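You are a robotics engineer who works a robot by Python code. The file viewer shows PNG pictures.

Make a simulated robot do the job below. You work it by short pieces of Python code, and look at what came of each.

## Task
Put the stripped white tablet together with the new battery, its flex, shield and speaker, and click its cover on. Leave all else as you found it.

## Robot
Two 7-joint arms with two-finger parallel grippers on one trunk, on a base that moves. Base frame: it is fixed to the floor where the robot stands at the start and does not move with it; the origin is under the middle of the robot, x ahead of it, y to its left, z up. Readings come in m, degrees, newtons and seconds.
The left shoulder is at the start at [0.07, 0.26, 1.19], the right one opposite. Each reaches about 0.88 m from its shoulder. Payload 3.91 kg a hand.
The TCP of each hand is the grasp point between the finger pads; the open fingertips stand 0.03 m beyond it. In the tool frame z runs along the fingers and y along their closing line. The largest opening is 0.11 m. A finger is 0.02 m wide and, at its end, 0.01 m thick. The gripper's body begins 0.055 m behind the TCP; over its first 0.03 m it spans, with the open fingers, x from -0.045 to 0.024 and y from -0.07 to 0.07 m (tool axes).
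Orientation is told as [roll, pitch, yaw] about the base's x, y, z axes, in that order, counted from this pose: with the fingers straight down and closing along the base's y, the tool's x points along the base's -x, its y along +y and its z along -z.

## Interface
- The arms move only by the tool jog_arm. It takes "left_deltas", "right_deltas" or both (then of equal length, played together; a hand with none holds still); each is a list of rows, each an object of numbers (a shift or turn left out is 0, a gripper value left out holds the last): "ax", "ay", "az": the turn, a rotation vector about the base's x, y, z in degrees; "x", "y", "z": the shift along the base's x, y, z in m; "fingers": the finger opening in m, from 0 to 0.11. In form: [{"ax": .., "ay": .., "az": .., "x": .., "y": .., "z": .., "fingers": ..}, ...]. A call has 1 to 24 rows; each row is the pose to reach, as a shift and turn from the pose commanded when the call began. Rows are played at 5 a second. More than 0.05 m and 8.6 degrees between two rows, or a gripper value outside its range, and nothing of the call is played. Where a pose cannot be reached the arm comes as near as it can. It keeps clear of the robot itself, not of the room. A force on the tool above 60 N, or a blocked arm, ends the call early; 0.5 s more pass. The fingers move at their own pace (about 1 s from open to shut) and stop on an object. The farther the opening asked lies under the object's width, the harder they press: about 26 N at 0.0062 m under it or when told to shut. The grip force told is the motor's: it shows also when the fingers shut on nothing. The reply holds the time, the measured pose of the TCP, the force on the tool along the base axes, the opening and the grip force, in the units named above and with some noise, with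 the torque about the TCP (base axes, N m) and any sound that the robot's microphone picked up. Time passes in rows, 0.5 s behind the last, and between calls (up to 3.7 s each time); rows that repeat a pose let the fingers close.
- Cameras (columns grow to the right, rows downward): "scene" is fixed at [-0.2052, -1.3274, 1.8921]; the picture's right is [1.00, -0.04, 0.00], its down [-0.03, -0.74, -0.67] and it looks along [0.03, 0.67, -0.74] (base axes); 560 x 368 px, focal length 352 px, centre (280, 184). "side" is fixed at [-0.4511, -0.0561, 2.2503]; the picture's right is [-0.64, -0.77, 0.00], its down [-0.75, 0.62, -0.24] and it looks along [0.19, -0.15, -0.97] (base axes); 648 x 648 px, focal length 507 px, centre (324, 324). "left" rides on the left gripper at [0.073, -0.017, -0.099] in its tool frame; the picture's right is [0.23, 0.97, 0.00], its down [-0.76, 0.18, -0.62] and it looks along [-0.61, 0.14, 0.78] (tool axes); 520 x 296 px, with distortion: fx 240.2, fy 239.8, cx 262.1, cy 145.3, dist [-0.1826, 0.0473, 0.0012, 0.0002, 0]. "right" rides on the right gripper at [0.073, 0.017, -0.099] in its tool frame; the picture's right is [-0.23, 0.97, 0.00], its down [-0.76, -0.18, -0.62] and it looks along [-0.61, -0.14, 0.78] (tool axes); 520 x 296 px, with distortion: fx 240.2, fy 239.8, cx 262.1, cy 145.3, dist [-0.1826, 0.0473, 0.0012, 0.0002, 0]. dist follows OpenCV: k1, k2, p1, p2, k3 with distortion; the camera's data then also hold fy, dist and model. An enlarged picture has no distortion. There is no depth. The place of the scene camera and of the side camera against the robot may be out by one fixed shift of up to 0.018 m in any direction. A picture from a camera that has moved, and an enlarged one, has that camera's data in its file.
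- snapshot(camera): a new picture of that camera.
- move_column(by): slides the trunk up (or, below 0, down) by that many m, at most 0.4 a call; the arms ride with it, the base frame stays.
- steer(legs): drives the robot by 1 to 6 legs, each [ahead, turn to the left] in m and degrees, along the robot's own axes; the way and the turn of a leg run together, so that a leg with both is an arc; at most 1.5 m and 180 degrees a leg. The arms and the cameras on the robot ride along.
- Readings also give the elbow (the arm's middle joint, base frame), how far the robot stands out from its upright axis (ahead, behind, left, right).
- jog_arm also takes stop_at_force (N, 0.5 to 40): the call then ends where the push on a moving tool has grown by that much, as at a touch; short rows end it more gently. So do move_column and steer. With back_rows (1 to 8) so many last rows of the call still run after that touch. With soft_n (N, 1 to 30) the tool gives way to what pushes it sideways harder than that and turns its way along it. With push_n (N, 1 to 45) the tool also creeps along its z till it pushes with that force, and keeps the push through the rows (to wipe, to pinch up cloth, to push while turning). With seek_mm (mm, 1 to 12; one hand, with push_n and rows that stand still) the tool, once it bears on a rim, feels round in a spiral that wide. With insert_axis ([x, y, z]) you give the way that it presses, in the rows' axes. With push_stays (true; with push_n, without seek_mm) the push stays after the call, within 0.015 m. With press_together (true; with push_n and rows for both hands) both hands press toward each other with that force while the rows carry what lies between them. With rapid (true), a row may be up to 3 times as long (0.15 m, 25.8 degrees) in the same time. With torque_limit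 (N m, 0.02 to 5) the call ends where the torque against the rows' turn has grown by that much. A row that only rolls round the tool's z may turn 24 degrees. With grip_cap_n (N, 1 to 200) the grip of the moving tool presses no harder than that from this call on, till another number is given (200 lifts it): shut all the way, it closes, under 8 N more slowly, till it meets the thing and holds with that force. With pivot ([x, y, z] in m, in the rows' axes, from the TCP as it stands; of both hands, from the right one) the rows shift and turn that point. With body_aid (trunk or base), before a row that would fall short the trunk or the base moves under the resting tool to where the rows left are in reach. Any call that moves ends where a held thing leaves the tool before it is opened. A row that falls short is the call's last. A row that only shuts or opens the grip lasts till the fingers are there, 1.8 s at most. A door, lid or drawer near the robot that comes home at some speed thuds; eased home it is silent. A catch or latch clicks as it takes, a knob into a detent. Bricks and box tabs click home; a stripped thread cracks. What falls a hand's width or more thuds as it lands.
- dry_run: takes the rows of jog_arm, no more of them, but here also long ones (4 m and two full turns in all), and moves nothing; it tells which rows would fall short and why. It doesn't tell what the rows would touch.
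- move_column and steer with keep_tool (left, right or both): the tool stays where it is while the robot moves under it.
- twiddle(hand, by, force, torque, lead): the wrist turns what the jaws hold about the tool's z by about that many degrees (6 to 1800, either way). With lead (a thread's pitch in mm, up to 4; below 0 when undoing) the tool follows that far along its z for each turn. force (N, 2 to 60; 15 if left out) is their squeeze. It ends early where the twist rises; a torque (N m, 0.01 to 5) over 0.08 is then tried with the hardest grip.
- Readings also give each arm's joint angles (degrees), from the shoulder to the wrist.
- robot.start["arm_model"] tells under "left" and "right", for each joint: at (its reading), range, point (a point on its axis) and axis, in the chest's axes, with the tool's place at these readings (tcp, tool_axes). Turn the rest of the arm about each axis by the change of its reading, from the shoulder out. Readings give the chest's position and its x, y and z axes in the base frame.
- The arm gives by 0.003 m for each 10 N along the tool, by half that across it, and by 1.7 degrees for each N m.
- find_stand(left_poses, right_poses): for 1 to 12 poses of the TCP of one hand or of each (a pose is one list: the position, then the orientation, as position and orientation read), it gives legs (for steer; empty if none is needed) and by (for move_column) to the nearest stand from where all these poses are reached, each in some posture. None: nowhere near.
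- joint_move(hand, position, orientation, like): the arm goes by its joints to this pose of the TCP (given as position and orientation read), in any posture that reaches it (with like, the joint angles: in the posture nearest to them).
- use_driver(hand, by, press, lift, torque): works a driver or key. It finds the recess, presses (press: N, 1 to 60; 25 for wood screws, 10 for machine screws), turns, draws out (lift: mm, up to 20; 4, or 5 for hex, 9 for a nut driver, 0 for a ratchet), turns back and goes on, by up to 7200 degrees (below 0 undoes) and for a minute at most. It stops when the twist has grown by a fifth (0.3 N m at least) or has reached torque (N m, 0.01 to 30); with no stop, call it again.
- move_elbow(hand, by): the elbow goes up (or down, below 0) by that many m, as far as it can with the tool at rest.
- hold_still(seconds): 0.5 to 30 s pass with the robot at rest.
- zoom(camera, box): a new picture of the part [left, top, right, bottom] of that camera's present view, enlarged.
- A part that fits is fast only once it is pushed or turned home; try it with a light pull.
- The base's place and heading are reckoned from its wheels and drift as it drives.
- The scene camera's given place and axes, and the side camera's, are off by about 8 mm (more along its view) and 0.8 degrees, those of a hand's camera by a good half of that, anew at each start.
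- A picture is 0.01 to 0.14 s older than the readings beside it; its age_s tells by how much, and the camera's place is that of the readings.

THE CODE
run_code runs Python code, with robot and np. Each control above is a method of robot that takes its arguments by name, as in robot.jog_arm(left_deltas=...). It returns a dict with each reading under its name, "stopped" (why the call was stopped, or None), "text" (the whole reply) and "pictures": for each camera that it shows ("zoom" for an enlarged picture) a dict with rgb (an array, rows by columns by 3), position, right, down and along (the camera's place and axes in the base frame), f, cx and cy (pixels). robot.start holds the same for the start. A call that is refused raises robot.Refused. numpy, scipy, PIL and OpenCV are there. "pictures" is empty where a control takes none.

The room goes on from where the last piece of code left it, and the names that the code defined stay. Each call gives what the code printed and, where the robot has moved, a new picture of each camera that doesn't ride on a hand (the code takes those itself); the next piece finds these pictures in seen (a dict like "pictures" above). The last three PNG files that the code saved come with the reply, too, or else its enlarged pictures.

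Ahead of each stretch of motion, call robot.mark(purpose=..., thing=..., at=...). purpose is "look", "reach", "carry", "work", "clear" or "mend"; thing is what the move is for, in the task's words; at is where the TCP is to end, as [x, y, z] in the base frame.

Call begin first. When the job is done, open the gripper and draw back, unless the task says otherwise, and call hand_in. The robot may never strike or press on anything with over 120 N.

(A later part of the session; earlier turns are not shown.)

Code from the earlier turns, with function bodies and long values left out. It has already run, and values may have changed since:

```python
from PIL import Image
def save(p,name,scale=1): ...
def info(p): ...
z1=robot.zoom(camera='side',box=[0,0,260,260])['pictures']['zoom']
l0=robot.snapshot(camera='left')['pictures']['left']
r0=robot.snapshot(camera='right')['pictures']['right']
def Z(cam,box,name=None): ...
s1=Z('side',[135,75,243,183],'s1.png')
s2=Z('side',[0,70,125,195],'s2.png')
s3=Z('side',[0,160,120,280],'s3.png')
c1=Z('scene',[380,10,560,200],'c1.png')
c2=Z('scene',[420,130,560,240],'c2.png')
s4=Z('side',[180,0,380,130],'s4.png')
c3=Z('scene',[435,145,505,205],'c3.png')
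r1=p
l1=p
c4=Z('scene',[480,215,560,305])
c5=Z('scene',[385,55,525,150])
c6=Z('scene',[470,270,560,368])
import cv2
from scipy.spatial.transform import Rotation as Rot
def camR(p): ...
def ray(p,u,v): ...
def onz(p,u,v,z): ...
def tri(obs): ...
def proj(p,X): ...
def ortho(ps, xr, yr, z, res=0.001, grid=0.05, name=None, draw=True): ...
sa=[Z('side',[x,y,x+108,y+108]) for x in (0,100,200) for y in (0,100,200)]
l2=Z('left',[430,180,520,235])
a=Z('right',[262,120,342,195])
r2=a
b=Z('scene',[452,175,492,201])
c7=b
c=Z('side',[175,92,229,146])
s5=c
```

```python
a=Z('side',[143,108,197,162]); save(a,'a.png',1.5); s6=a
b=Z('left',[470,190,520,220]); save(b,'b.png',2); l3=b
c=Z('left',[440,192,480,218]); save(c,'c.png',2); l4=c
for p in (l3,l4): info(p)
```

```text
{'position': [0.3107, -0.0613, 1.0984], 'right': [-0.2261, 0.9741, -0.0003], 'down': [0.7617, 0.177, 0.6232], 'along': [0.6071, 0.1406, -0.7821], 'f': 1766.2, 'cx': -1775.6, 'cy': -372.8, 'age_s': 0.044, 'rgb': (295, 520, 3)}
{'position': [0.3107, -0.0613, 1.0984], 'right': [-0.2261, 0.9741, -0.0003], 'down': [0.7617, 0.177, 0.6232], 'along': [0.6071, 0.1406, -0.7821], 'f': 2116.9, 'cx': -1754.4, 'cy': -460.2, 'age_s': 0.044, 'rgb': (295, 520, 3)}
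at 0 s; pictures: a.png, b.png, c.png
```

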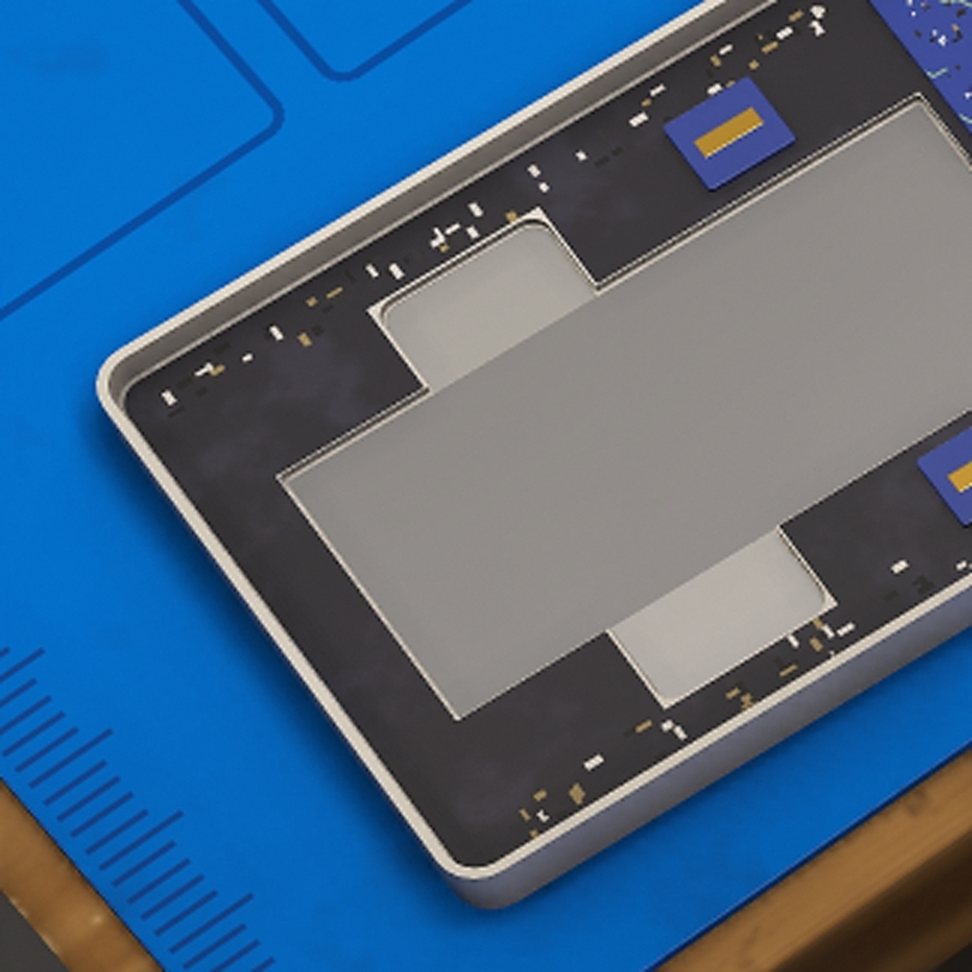

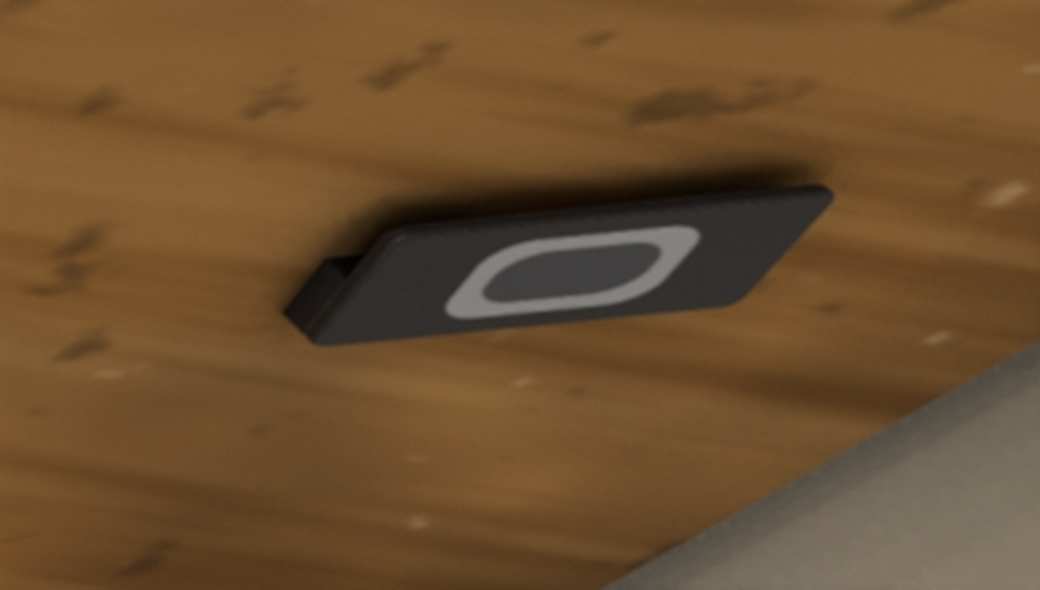

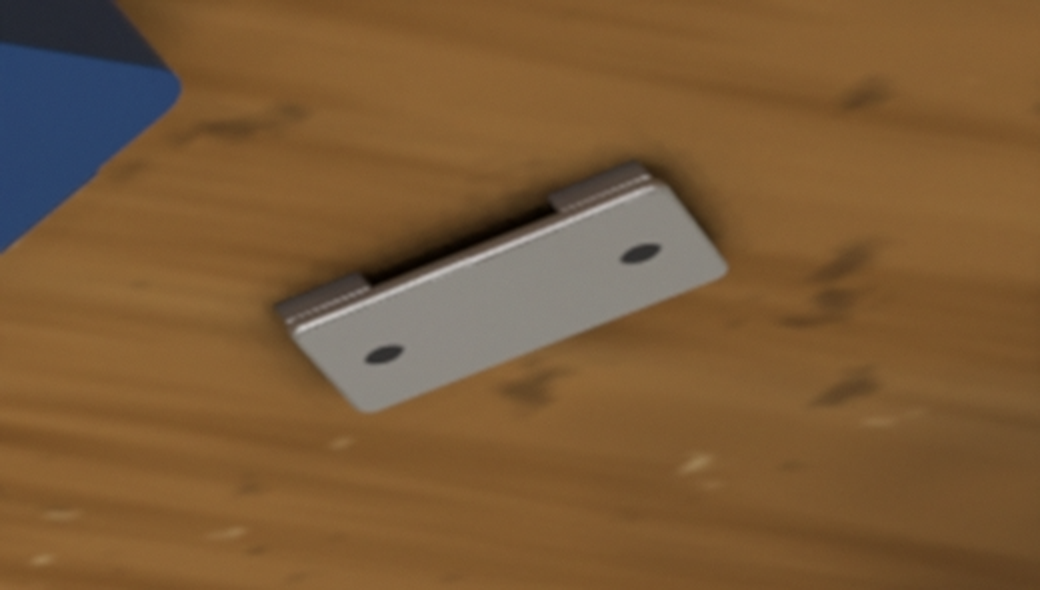

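```python
a=Z('side',[5,82,59,136]); save(a,'a.png',1.5); s7=a
b=Z('side',[30,198,84,252]); save(b,'b.png',1.5); s8=b
c=Z('scene',[500,100,540,140]); save(c,'c.png',2); c8=c
```

```text
at 0 s; pictures: a.png, b.png, c.png
```

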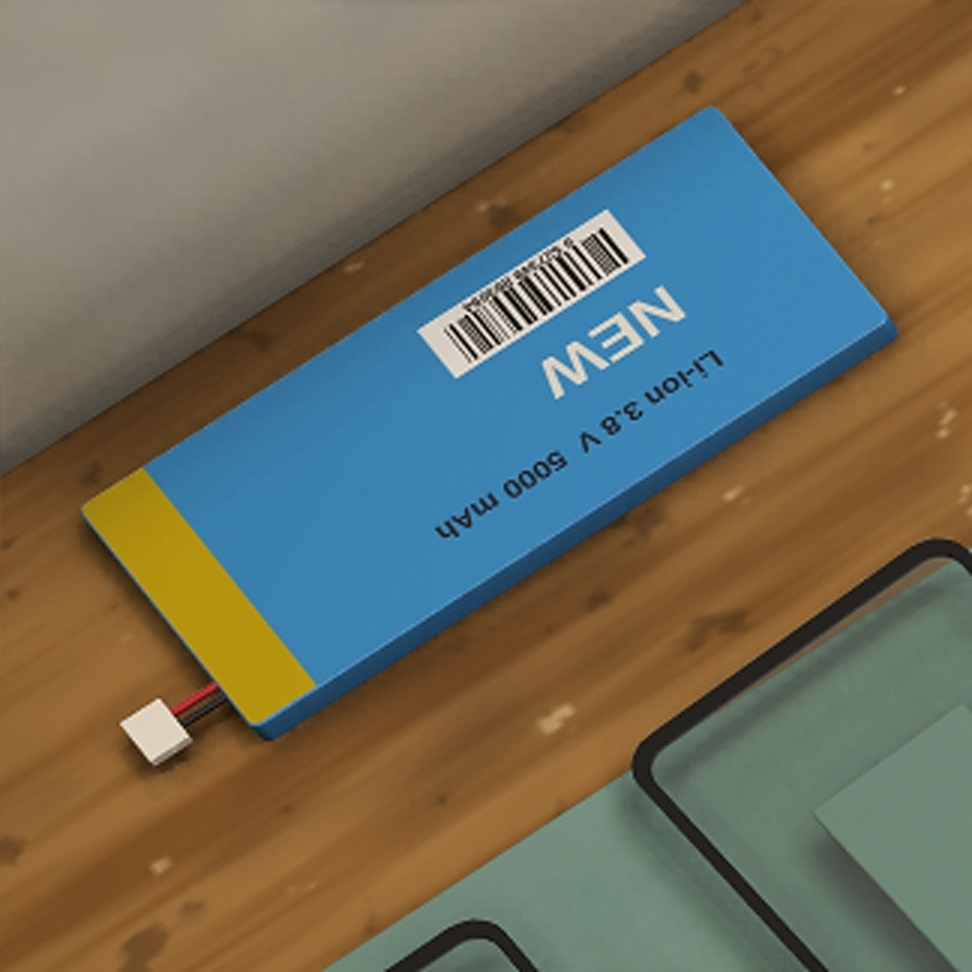

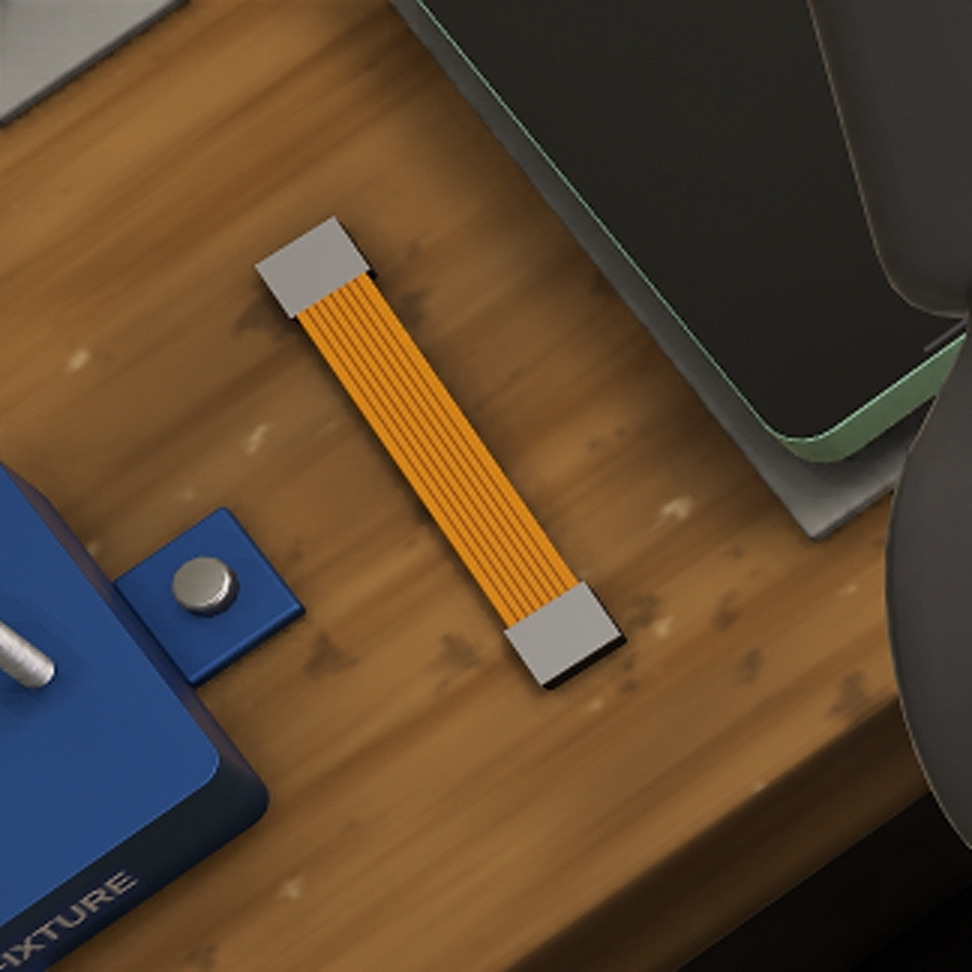

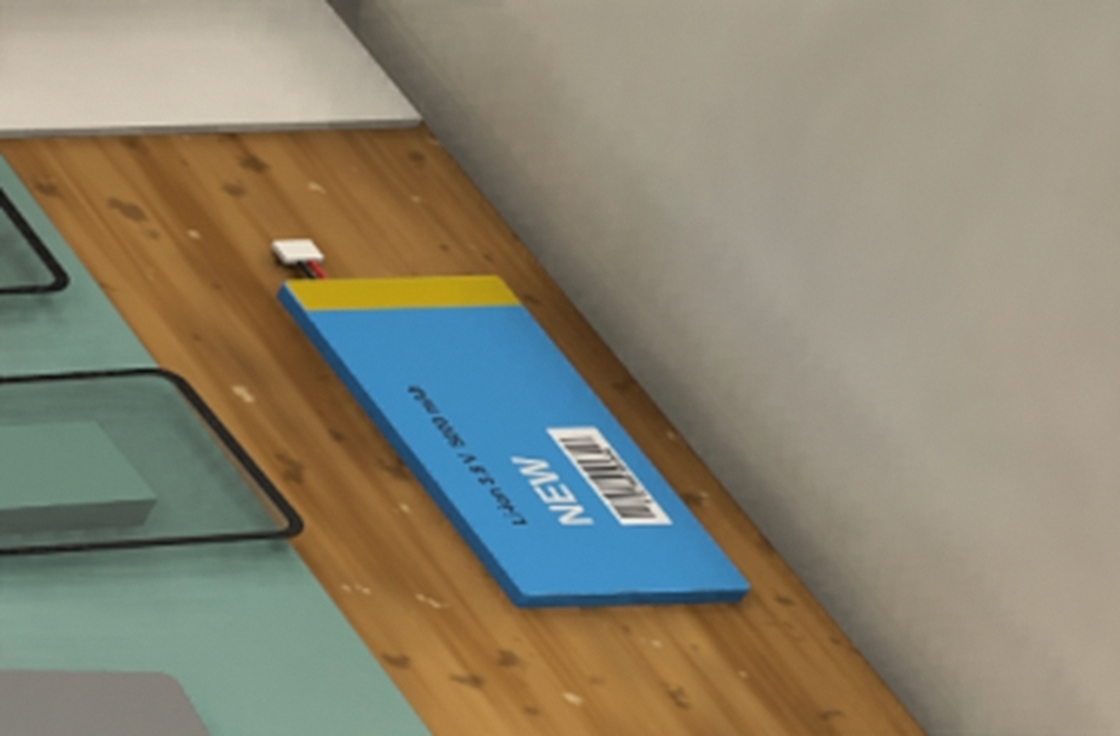

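```python
a=Z('scene',[250,120,450,275]); save(a,'a.png',2); c9=a
b=Z('scene',[440,0,560,130]); save(b,'b.png',2); c10=b
c=Z('scene',[505,165,560,230]); save(c,'c.png',2); c11=c
```

```text
at 0 s; pictures: a.png, b.png, c.png
```

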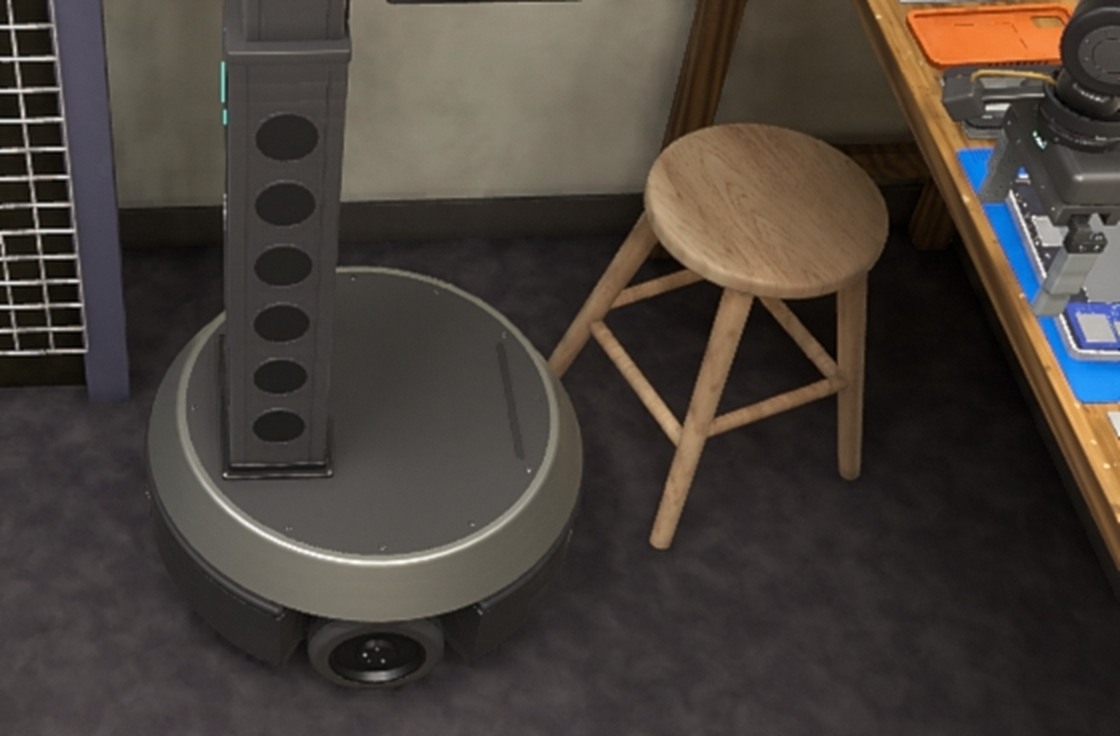

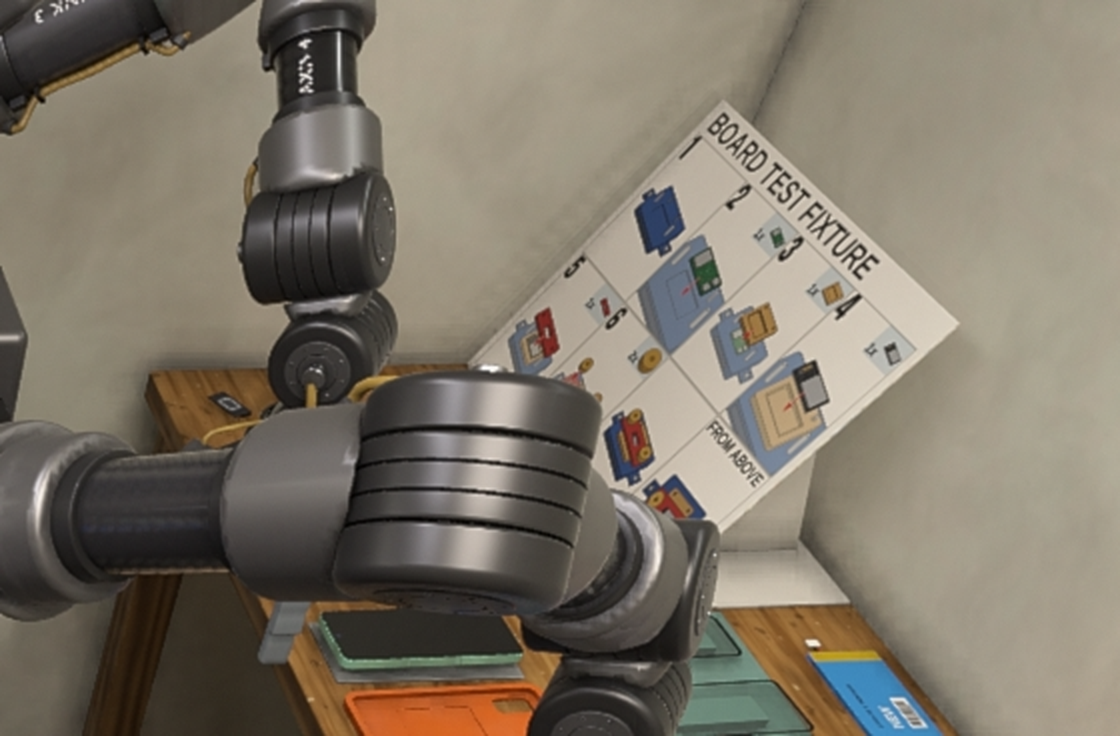

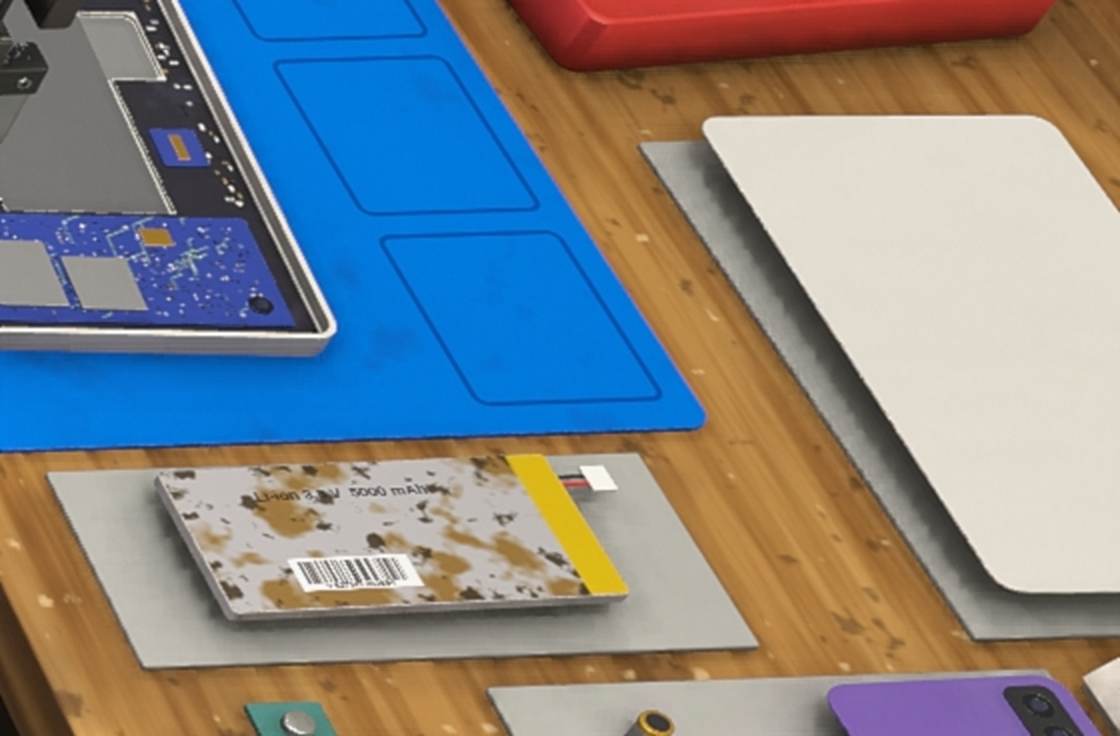

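```python
def h2(p,u,v,s=2): return (p,u/s,v/s)
for nm,uv in [('stool leg1',(660,545)),('stool leg2',(850,475)),('stool leg3',(552,378)),('baseboard',(400,240)),('baseboard2',(600,235)),('benchleg',(930,248)),('wheel',(375,685)),('partition',(110,400))]:
    print(nm,onz(c9,uv[0]/2,uv[1]/2,0))
print('seat',[onz(c9,767/2,205/2,z) for z in (0.42,0.46,0.5)], tri([h2(c9,767,205),(l0,322,62)]))
for uv in [(805,0),(755,130)]:
    o,d=ray(c10,uv[0]/2,uv[1]/2)
    print('corner',[o+d*(y-o[1])/d[1] for y in (0.62,0.65,0.68)])
print('bench corner',onz(c10,150/2,372/2,0.82),onz(c10,850/2,604/2,0.82),onz(c10,955/2,735/2,0.82))
# battery corners
print('bat',tri([h2(s7,82,510,1.5),h2(c8,498,276)]),tri([h2(s7,713,104,1.5),h2(c8,749,589)]),tri([h2(s7,889,320,1.5),h2(c8,518,595)]),tri([h2(s7,255,728,1.5),h2(c8,284,282)]),sep='\n')
print('plug',tri([h2(s7,155,729,1.5),h2(c8,297,247)]))
print('knot',tri([h2(s7,556,717,1.5),h2(c8,242,394)]))
a=Z('side',[120,10,205,95]); save(a,'a.png',1.5); s9=a
```

```text
stool leg1 [ 0.4283 -0.0793  0.    ]
stool leg2 [0.7181 0.0259 0.    ]
stool leg3 [0.3322 0.2169 0.    ]
baseboard [0.1402 0.5073 0.    ]
baseboard2 [0.458  0.5058 0.    ]
benchleg [0.9712 0.4568 0.    ]
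wheel [ 0.0232 -0.2745 -0.    ]
partition [-0.3152  0.2011  0.    ]
seat [array([0.5299, 0.1429, 0.42  ]), array([0.51  , 0.1029, 0.46  ]), array([0.49 , 0.063, 0.5  ])] (array([0.5177, 0.1595, 0.4064]), [0.0188, 0.0188])
corner [array([1.0749, 0.62  , 1.1539]), array([1.0946, 0.65  , 1.1425]), array([1.1143, 0.68  , 1.1311])]
corner [array([1.083 , 0.62  , 1.0319]), array([1.1029, 0.65  , 1.0187]), array([1.1227, 0.68  , 1.0054])]
bench corner [0.5105 0.5554 0.82  ] [1.043  0.1277 0.82  ] [ 1.042 -0.058  0.82 ]
bat
(array([1.0187, 0.0451, 0.8297]), [0.0008, 0.0008])
(array([ 1.017 , -0.0875,  0.8313]), [0.0005, 0.0005])
(array([ 0.9572, -0.0876,  0.8316]), [0.0002, 0.0002])
(array([0.9601, 0.0448, 0.8297]), [0.0007, 0.0007])
plug (array([0.9698, 0.0585, 0.8309]), [0.0005, 0.0005])
knot (array([0.9306, 0.0024, 0.8263]), [0.0004, 0.0004])
at 0 s; pictures: a.png
```

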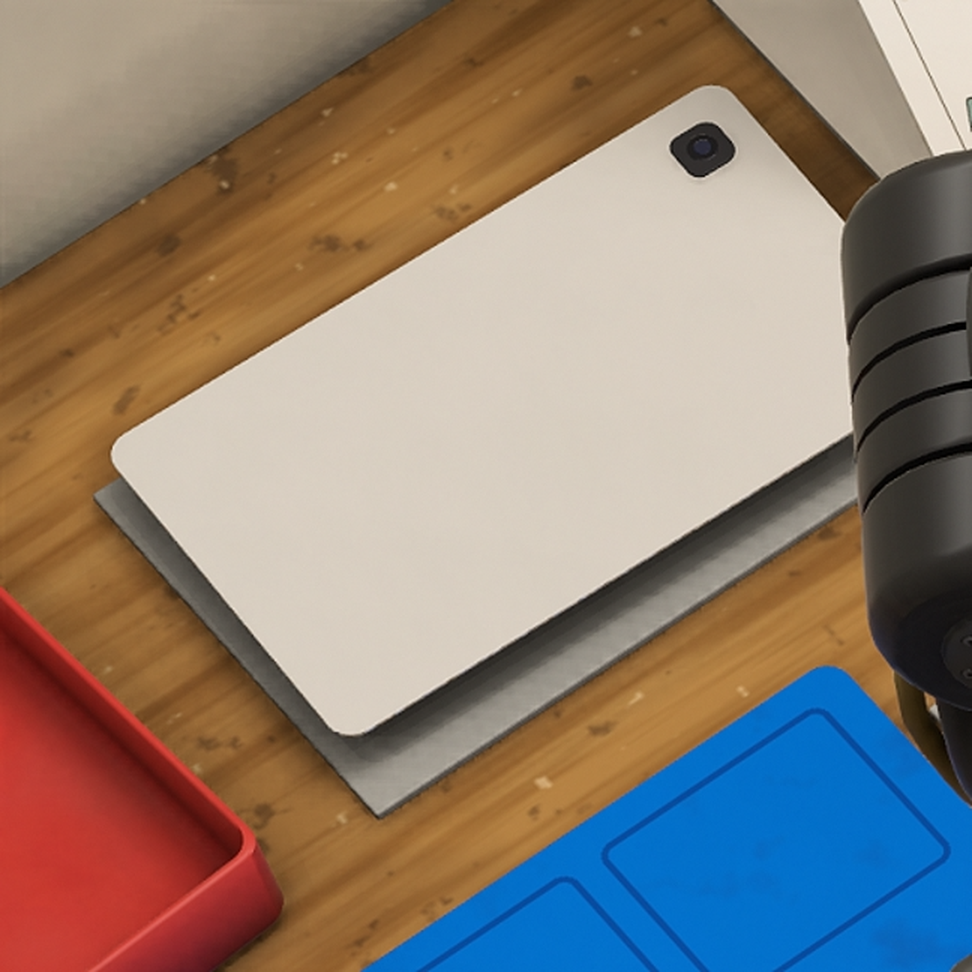

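```python
r3=Z('right',[330,0,520,108]); save(r3,'a.png',2)
l5=Z('left',[260,120,390,225]); save(l5,'b.png',2)
l6=Z('left',[0,70,130,190]); save(l6,'c.png',2)
```

```text
at 0 s; pictures: a.png, b.png, c.png
```

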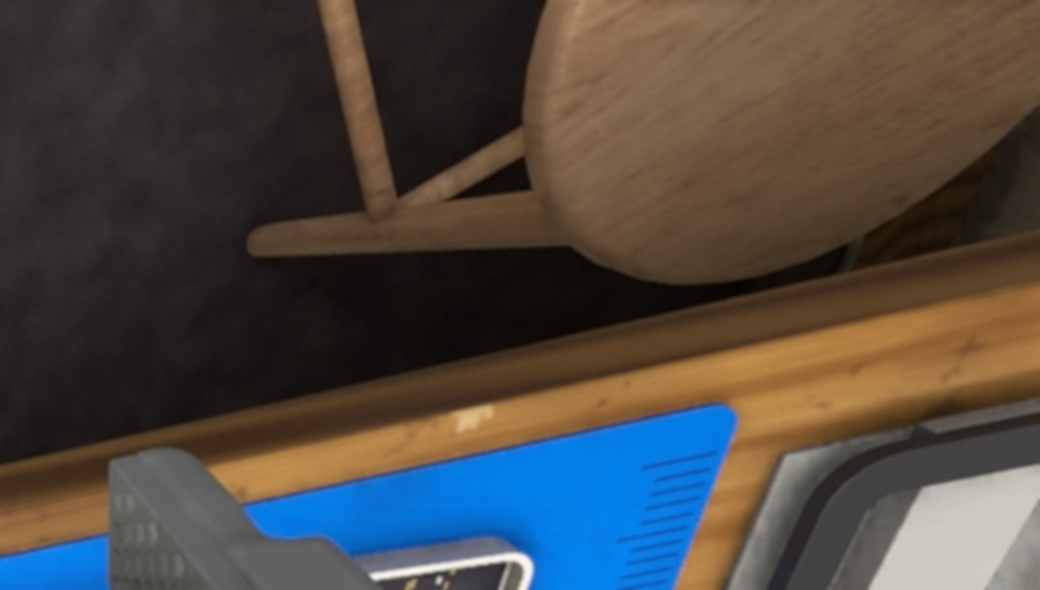

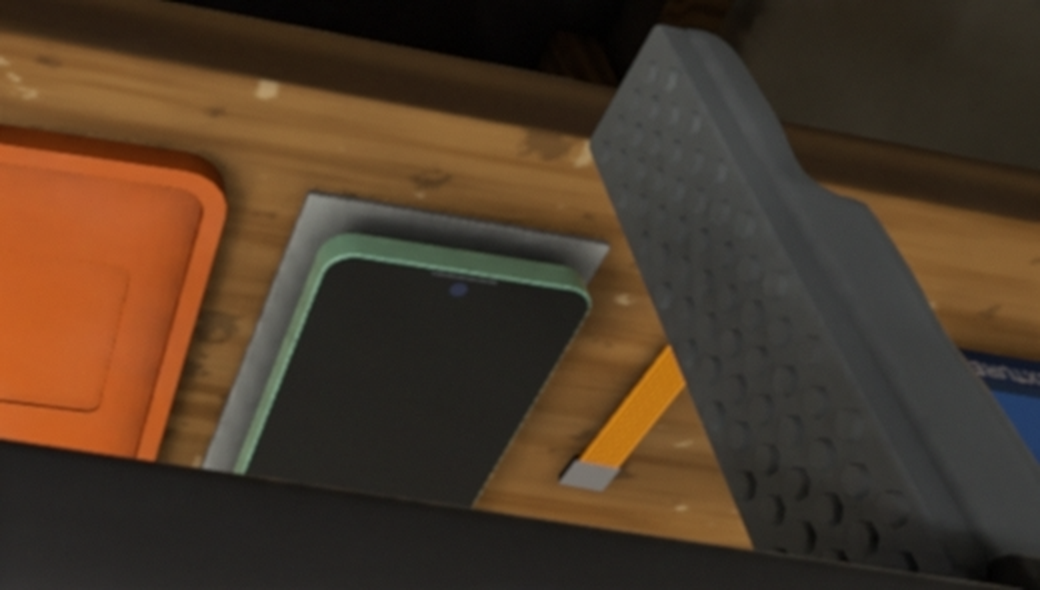

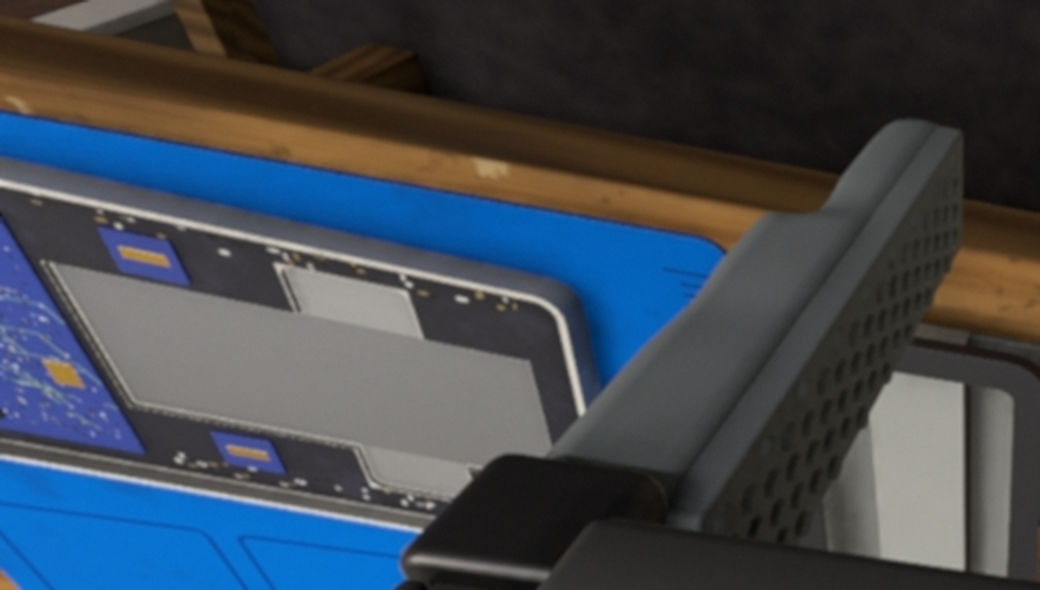

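```python
r4=Z('right',[120,30,280,200]); save(r4,'a.png',2)
c12=Z('scene',[388,60,428,86]); save(c12,'b.png',2)
s10=Z('side',[300,95,390,185]); save(s10,'c.png',1.5)
```

```text
at 0 s; pictures: a.png, b.png, c.png
```

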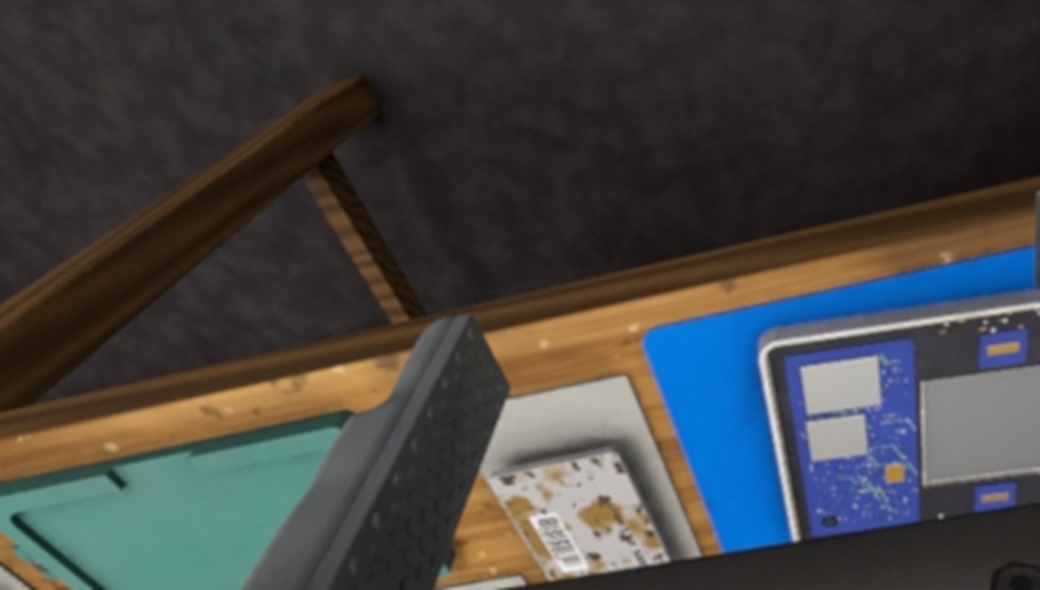

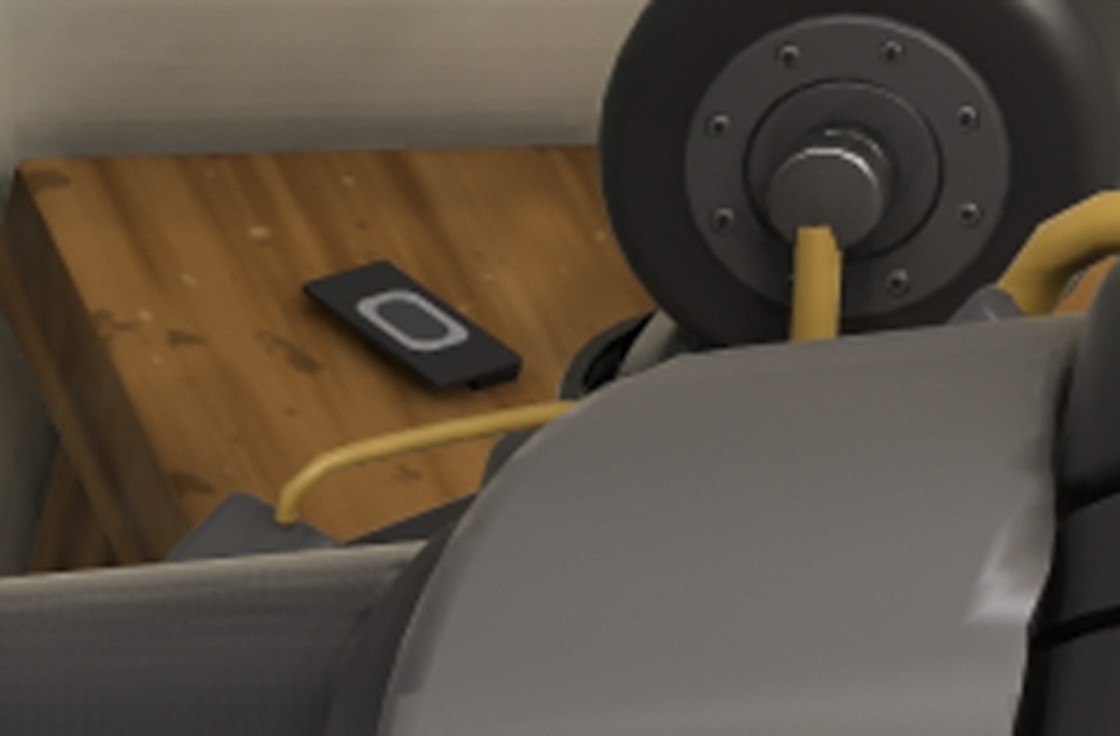

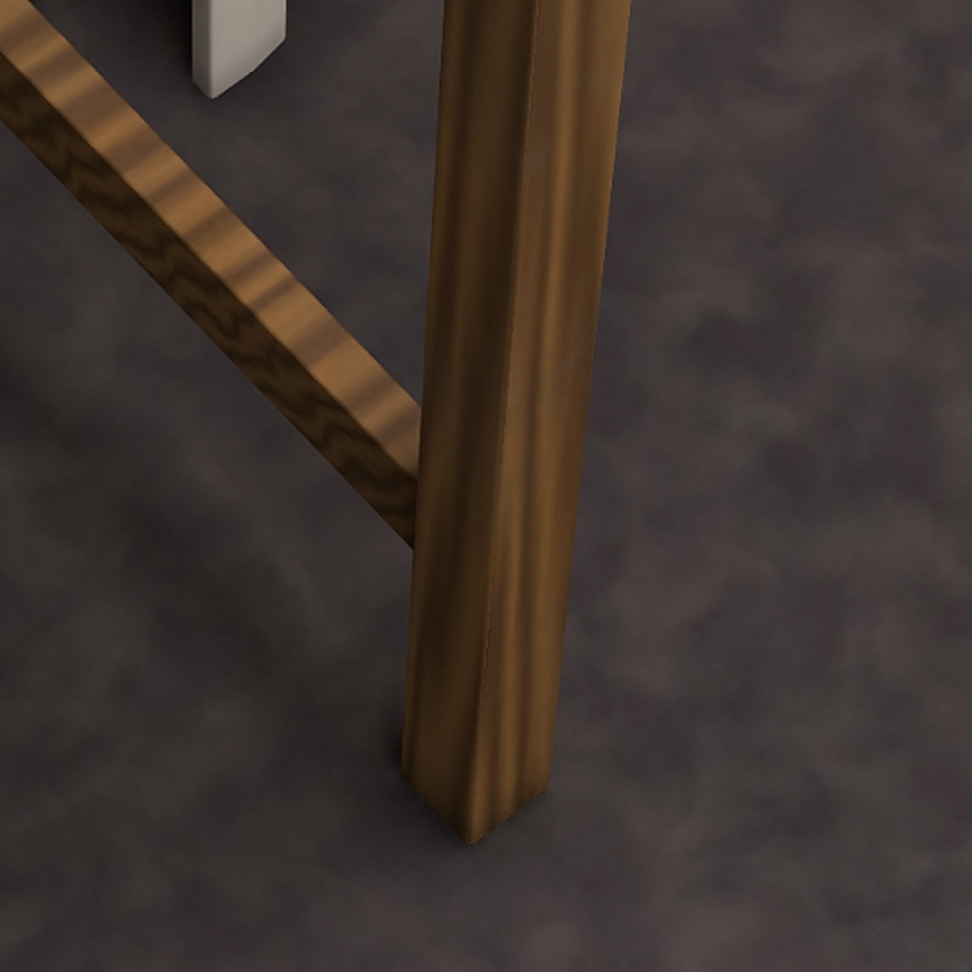

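```python
from scipy.optimize import least_squares
CAL={c:np.zeros(6) for c in ('scene','side','left','right')}
def fix(p,cam,cal=None):
    c=(cal or CAL)[cam]; R=camR(p); U,_,Vt=np.linalg.svd(R); R=U@Vt
    R2=R@Rot.from_rotvec(c[3:]).as_matrix()
    q=dict(p); q['position']=np.array(p['position'])+R@c[:3]; q['right'],q['down'],q['along']=R2.T
    return q
camof={}
for p in (s1,s2,s3,s4,s5,s6,s7,s8,s9,s10,z1): camof[id(p)]='side'
for p in (c1,c2,c3,c4,c5,c6,c7,c8,c9,c10,c11,c12): camof[id(p)]='scene'
for p in (l0,l1,l2,l3,l4,l5,l6): camof[id(p)]='left'
for p in (r0,r1,r2,r3,r4): camof[id(p)]='right'
def S(p,u,v): return (p,u/1.5,v/1.5)
def T(p,u,v): return (p,u/2,v/2)
pts={
'fsock':[S(s5,153,420),T(r2,830,425),T(c7,697,88),T(l6,247,452)],
'bsock':[S(s5,437,385),T(r2,585,365),T(c7,641,310),T(l6,64,374)],
'nsock':[S(s5,406,754),T(r2,851,59),T(l6,144,256)],
'lens':[S(s5,508,191),T(r2,425,484),T(c7,902,475)],
'baynh':[S(s5,523,618),T(r2,651,143),T(c7,271,243),T(l6,47,262)],
'chip':[S(s5,802,545),T(r2,354,104),T(c7,252,474)],
'b1':[S(s7,82,510),T(c8,498,276)],'b2':[S(s7,713,104),T(c8,749,589)],'b3':[S(s7,889,320),T(c8,518,595)],'b4':[S(s7,255,728),T(c8,284,282)],
'plug':[S(s7,155,729),T(c8,297,247)],'knot':[S(s7,556,717),T(c8,242,394)],
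'flexfar':[S(s8,314,267),T(l5,589,476)],
'matc':[S(s8,815,538),T(l5,609,246),T(c5,264,428)],
'matc2':[T(l5,309,194),T(c5,302,508)],
'spk':[T(l3,573,272),T(c12,412,320)],
'spot':[T(l6,489,167),T(r3,473,417),T(c3,137,207)],
'stool2':[T(r3,258,241),T(c9,850,472)],
'legfoot':[S(s10,472,846),T(r4,358,75)],
'oldmat':[T(r4,627,375),T(c11,48,473)],
'covmat':[S(s9,381,817),T(c11,639,144)],
}
floorpts=['stool2','legfoot']
benchpts=['knot','spot']
names=list(pts)
X0=np.array([tri(pts[n])[0] for n in names])
cams=['scene','side','left','right']
def res(x):
    cal={c:x[6*i:6*i+6] for i,c in enumerate(cams)}; X=x[24:].reshape(-1,3); r=[]
    for n,P in zip(names,X):
        for p,u,v in pts[n]:
            e=(proj(fix(p,camof[id(p)],cal),P)[0]-(u,v))/(1.0 if n not in floorpts+['spot'] else 2.5); r+=list(e)
        if n in floorpts: r.append(P[2]/0.004)
    r.append((X[names.index('knot'),2]-X[names.index('spot'),2])/0.001)
    for c in cams:
        sp,sr=(0.010,0.5) if c in('scene','side') else (0.0026,0.28)
        r+=list(cal[c][:3]/sp)+list(cal[c][3:]/np.radians(sr))
    return np.array(r)
sol=least_squares(res,np.r_[np.zeros(24),X0.ravel()],x_scale=0.01,loss='soft_l1',f_scale=2)
for i,c in enumerate(cams): CAL[c]=sol.x[6*i:6*i+6]; print(c,CAL[c][:3]*1000,np.degrees(CAL[c][3:]))
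PT=dict(zip(names,sol.x[24:].reshape(-1,3)))
for n in names: print(n,PT[n],[np.round(proj(fix(p,camof[id(p)]),PT[n])[0]-(u,v),1).tolist() for p,u,v in pts[n]])
F=lambda p: fix(p,camof[id(p)])
for nm,uv in [('stool leg1',(660,542)),('stool leg2',(850,472)),('stool leg3',(552,378)),('baseboard',(400,240)),('baseboard2',(600,235)),('wheel',(375,685)),('partition',(110,400))]:
    print(nm,onz(F(c9),uv[0]/2,uv[1]/2,0))
for uv in [(805,0),(755,130)]:
    o,d=ray(F(c10),uv[0]/2,uv[1]/2)
    print('corner',[o+d*(y-o[1])/d[1] for y in (0.58,0.60,0.62)])
zb=PT['knot'][2]
print('bench corner',onz(F(c12),20/2,160/2,zb),onz(F(c10),850/2,604/2,zb),onz(F(c10),955/2,735/2,zb))
```

```text
scene [-2.3913 -0.5678 -1.7591] [ 0.4195 -0.5876 -0.2345]
side [-2.0095  9.3224  2.1536] [ 0.0983  0.2138 -0.1507]
left [-0.8755 -1.7958  1.0356] [ 0.1441 -0.1859 -0.0733]
right [ 0.817  2.036 -1.133] [0.1004 0.2547 0.3936]
fsock [ 0.6155 -0.3675  0.8532] [[0.4, -0.1], [-0.0, -0.3], [0.1, -0.3], [0.4, 0.6]]
bsock [ 0.5898 -0.4101  0.8531] [[-0.1, -0.2], [-0.2, 0.2], [-0.3, -0.0], [0.2, -0.0]]
nsock [ 0.5332 -0.3623  0.8534] [[0.5, 0.2], [0.3, 0.5], [0.2, 0.1]]
lens [ 0.6131 -0.4428  0.8539] [[0.0, 0.1], [0.0, 0.3], [-0.0, 0.1]]
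baynh [ 0.5437 -0.3942  0.8515] [[-0.7, 0.3], [-0.2, -0.2], [0.2, 0.3], [-0.7, -0.4]]
chip [ 0.5224 -0.4399  0.8544] [[-0.0, -0.1], [-0.0, -0.3], [0.2, -0.1]]
b1 [0.9823 0.0464 0.85  ] [[-0.3, -0.5], [-1.0, 0.6]]
b2 [ 0.983  -0.0837  0.8502] [[0.1, 0.1], [0.2, -0.1]]
b3 [ 0.9246 -0.0838  0.8505] [[0.3, 0.6], [1.3, -0.8]]
b4 [0.925 0.046 0.85 ] [[-0.2, -0.3], [-0.6, 0.4]]
plug [0.9344 0.0595 0.8514] [[-0.0, -0.0], [-0.1, 0.0]]
knot [0.897  0.0045 0.8462] [[0.2, 0.4], [0.7, -0.4]]
flexfar [0.6045 0.1437 0.8481] [[0.0, 0.1], [-0.1, 0.1]]
matc [0.5102 0.106  0.8478] [[-0.1, -0.1], [-0.0, -0.2], [-0.3, 0.0]]
matc2 [0.5097 0.0213 0.8493] [[0.0, -0.3], [0.5, -0.3]]
spk [0.5372 0.4725 0.8509] [[-0.0, 0.0], [-0.1, -0.0]]
spot [ 0.4839 -0.2612  0.8462] [[-0.1, -0.3], [0.2, -0.0], [0.4, -0.1]]
stool2 [0.6999 0.0568 0.0001] [[0.4, -0.4], [0.7, 0.7]]
legfoot [ 0.5029 -0.9811 -0.0002] [[0.3, -0.9], [3.0, -3.5]]
oldmat [ 0.5151 -0.5093  0.8475] [[0.0, 0.1], [-0.1, 0.0]]
covmat [ 0.7843 -0.3671  0.8477] [[-0.4, -0.6], [-1.2, 0.6]]
stool leg1 [ 0.4084 -0.0492  0.    ]
stool leg2 [0.6987 0.0593 0.    ]
stool leg3 [0.3087 0.2447 0.    ]
baseboard [0.1132 0.5379 0.    ]
baseboard2 [ 0.4329  0.5381 -0.    ]
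wheel [ 0.0025 -0.254   0.    ]
partition [-0.3425  0.2247  0.    ]
corner [array([1.0129, 0.58  , 1.1858]), array([1.0257, 0.6   , 1.1784]), array([1.0385, 0.62  , 1.1709])]
corner [array([1.0197, 0.58  , 1.0678]), array([1.0326, 0.6   , 1.0591]), array([1.0454, 0.62  , 1.0505])]
bench corner [0.4763 0.5469 0.8462] [0.9991 0.1207 0.8462] [ 0.9983 -0.0632  0.8462]
at 0 s; pictures: none, as the robot has not moved
```

```python
wa=[Z('side',[0,0,150,150]) for i in range(4)]; wb=[Z('scene',[505,40,560,165]) for i in range(4)]
def avg(ps):
    q=dict(ps[0]); q['rgb']=np.mean([np.asarray(p['rgb'],float) for p in ps],0); return q
wa=fix(avg(wa),'side'); wb=fix(avg(wb),'scene')
def samp(p,P,shape):
    uv=proj(p,P).reshape(shape+(2,)).astype(np.float32)-0.5
    im=np.asarray(p['rgb'],np.float32).mean(2)
    m=(uv[...,0]>=0)&(uv[...,0]<im.shape[1]-1)&(uv[...,1]>=0)&(uv[...,1]<im.shape[0]-1)
    return cv2.remap(im,uv[...,0],uv[...,1],cv2.INTER_LINEAR,borderMode=cv2.BORDER_REPLICATE),m
ys=np.arange(0.05,-0.3,-0.001); zs=np.arange(1.08,0.88,-0.001)
ZZ,YY=np.meshgrid(zs,ys,indexing='ij')
best=[]
for x in np.arange(0.98,1.08,0.004):
    P=np.stack([np.full(ZZ.size,x),YY.ravel(),ZZ.ravel()],1)
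    A,ma=samp(wa,P,ZZ.shape);B,mb=samp(wb,P,ZZ.shape)
    m=cv2.erode((ma&mb).astype(np.uint8),np.ones((21,21)))>0
    f=lambda I:cv2.GaussianBlur(I,(0,0),2.5)-cv2.GaussianBlur(I,(0,0),10)
    A=f(A);B=f(B)
    c=np.corrcoef(A[m],B[m])[0,1]; best.append((c,x,A*m,B*m)); print(round(x,3),round(c,3),m.sum(),end=' | ')
c,x,A,B=max(best,key=lambda t:t[0])
Image.fromarray(np.clip(128+np.vstack([A,B])*50,0,255).astype(np.uint8)).resize((700,800)).save('a.png')
ortho([F(s1),F(s5),F(s6)],(0.495,0.655),(-0.47,-0.23),0.852,0.0002,0.02,'b.png')
ortho([F(s9)],(0.77,0.94),(-0.62,-0.35),0.865,0.00025,0.02,'c.png');
```

```text
0.98 0.815 30388 | 0.984 0.739 28638 | 0.988 0.693 26949 | 0.992 0.66 25317 | 0.996 0.681 23749 | 1.0 0.746 22222 | 1.004 0.817 20755 | 1.008 0.869 19332 | 1.012 0.743 17960 | 1.016 0.372 16634 | 1.02 0.083 15366 | 1.024 -0.052 14150 | 1.028 -0.105 12979 | 1.032 -0.105 11863 | 1.036 -0.099 10789 | 1.04 -0.094 9770 | 1.044 -0.077 8800 | 1.048 -0.084 7886 | 1.052 -0.115 7020 | 1.056 -0.077 6207 | 1.06 -0.037 5441 | 1.064 -0.057 4723 | 1.068 -0.097 4059 | 1.072 -0.096 3445 | 1.076 0.071 2884 | 1.08 0.314 2369 |
at 0 s; pictures: a.png, b.png, c.png
```

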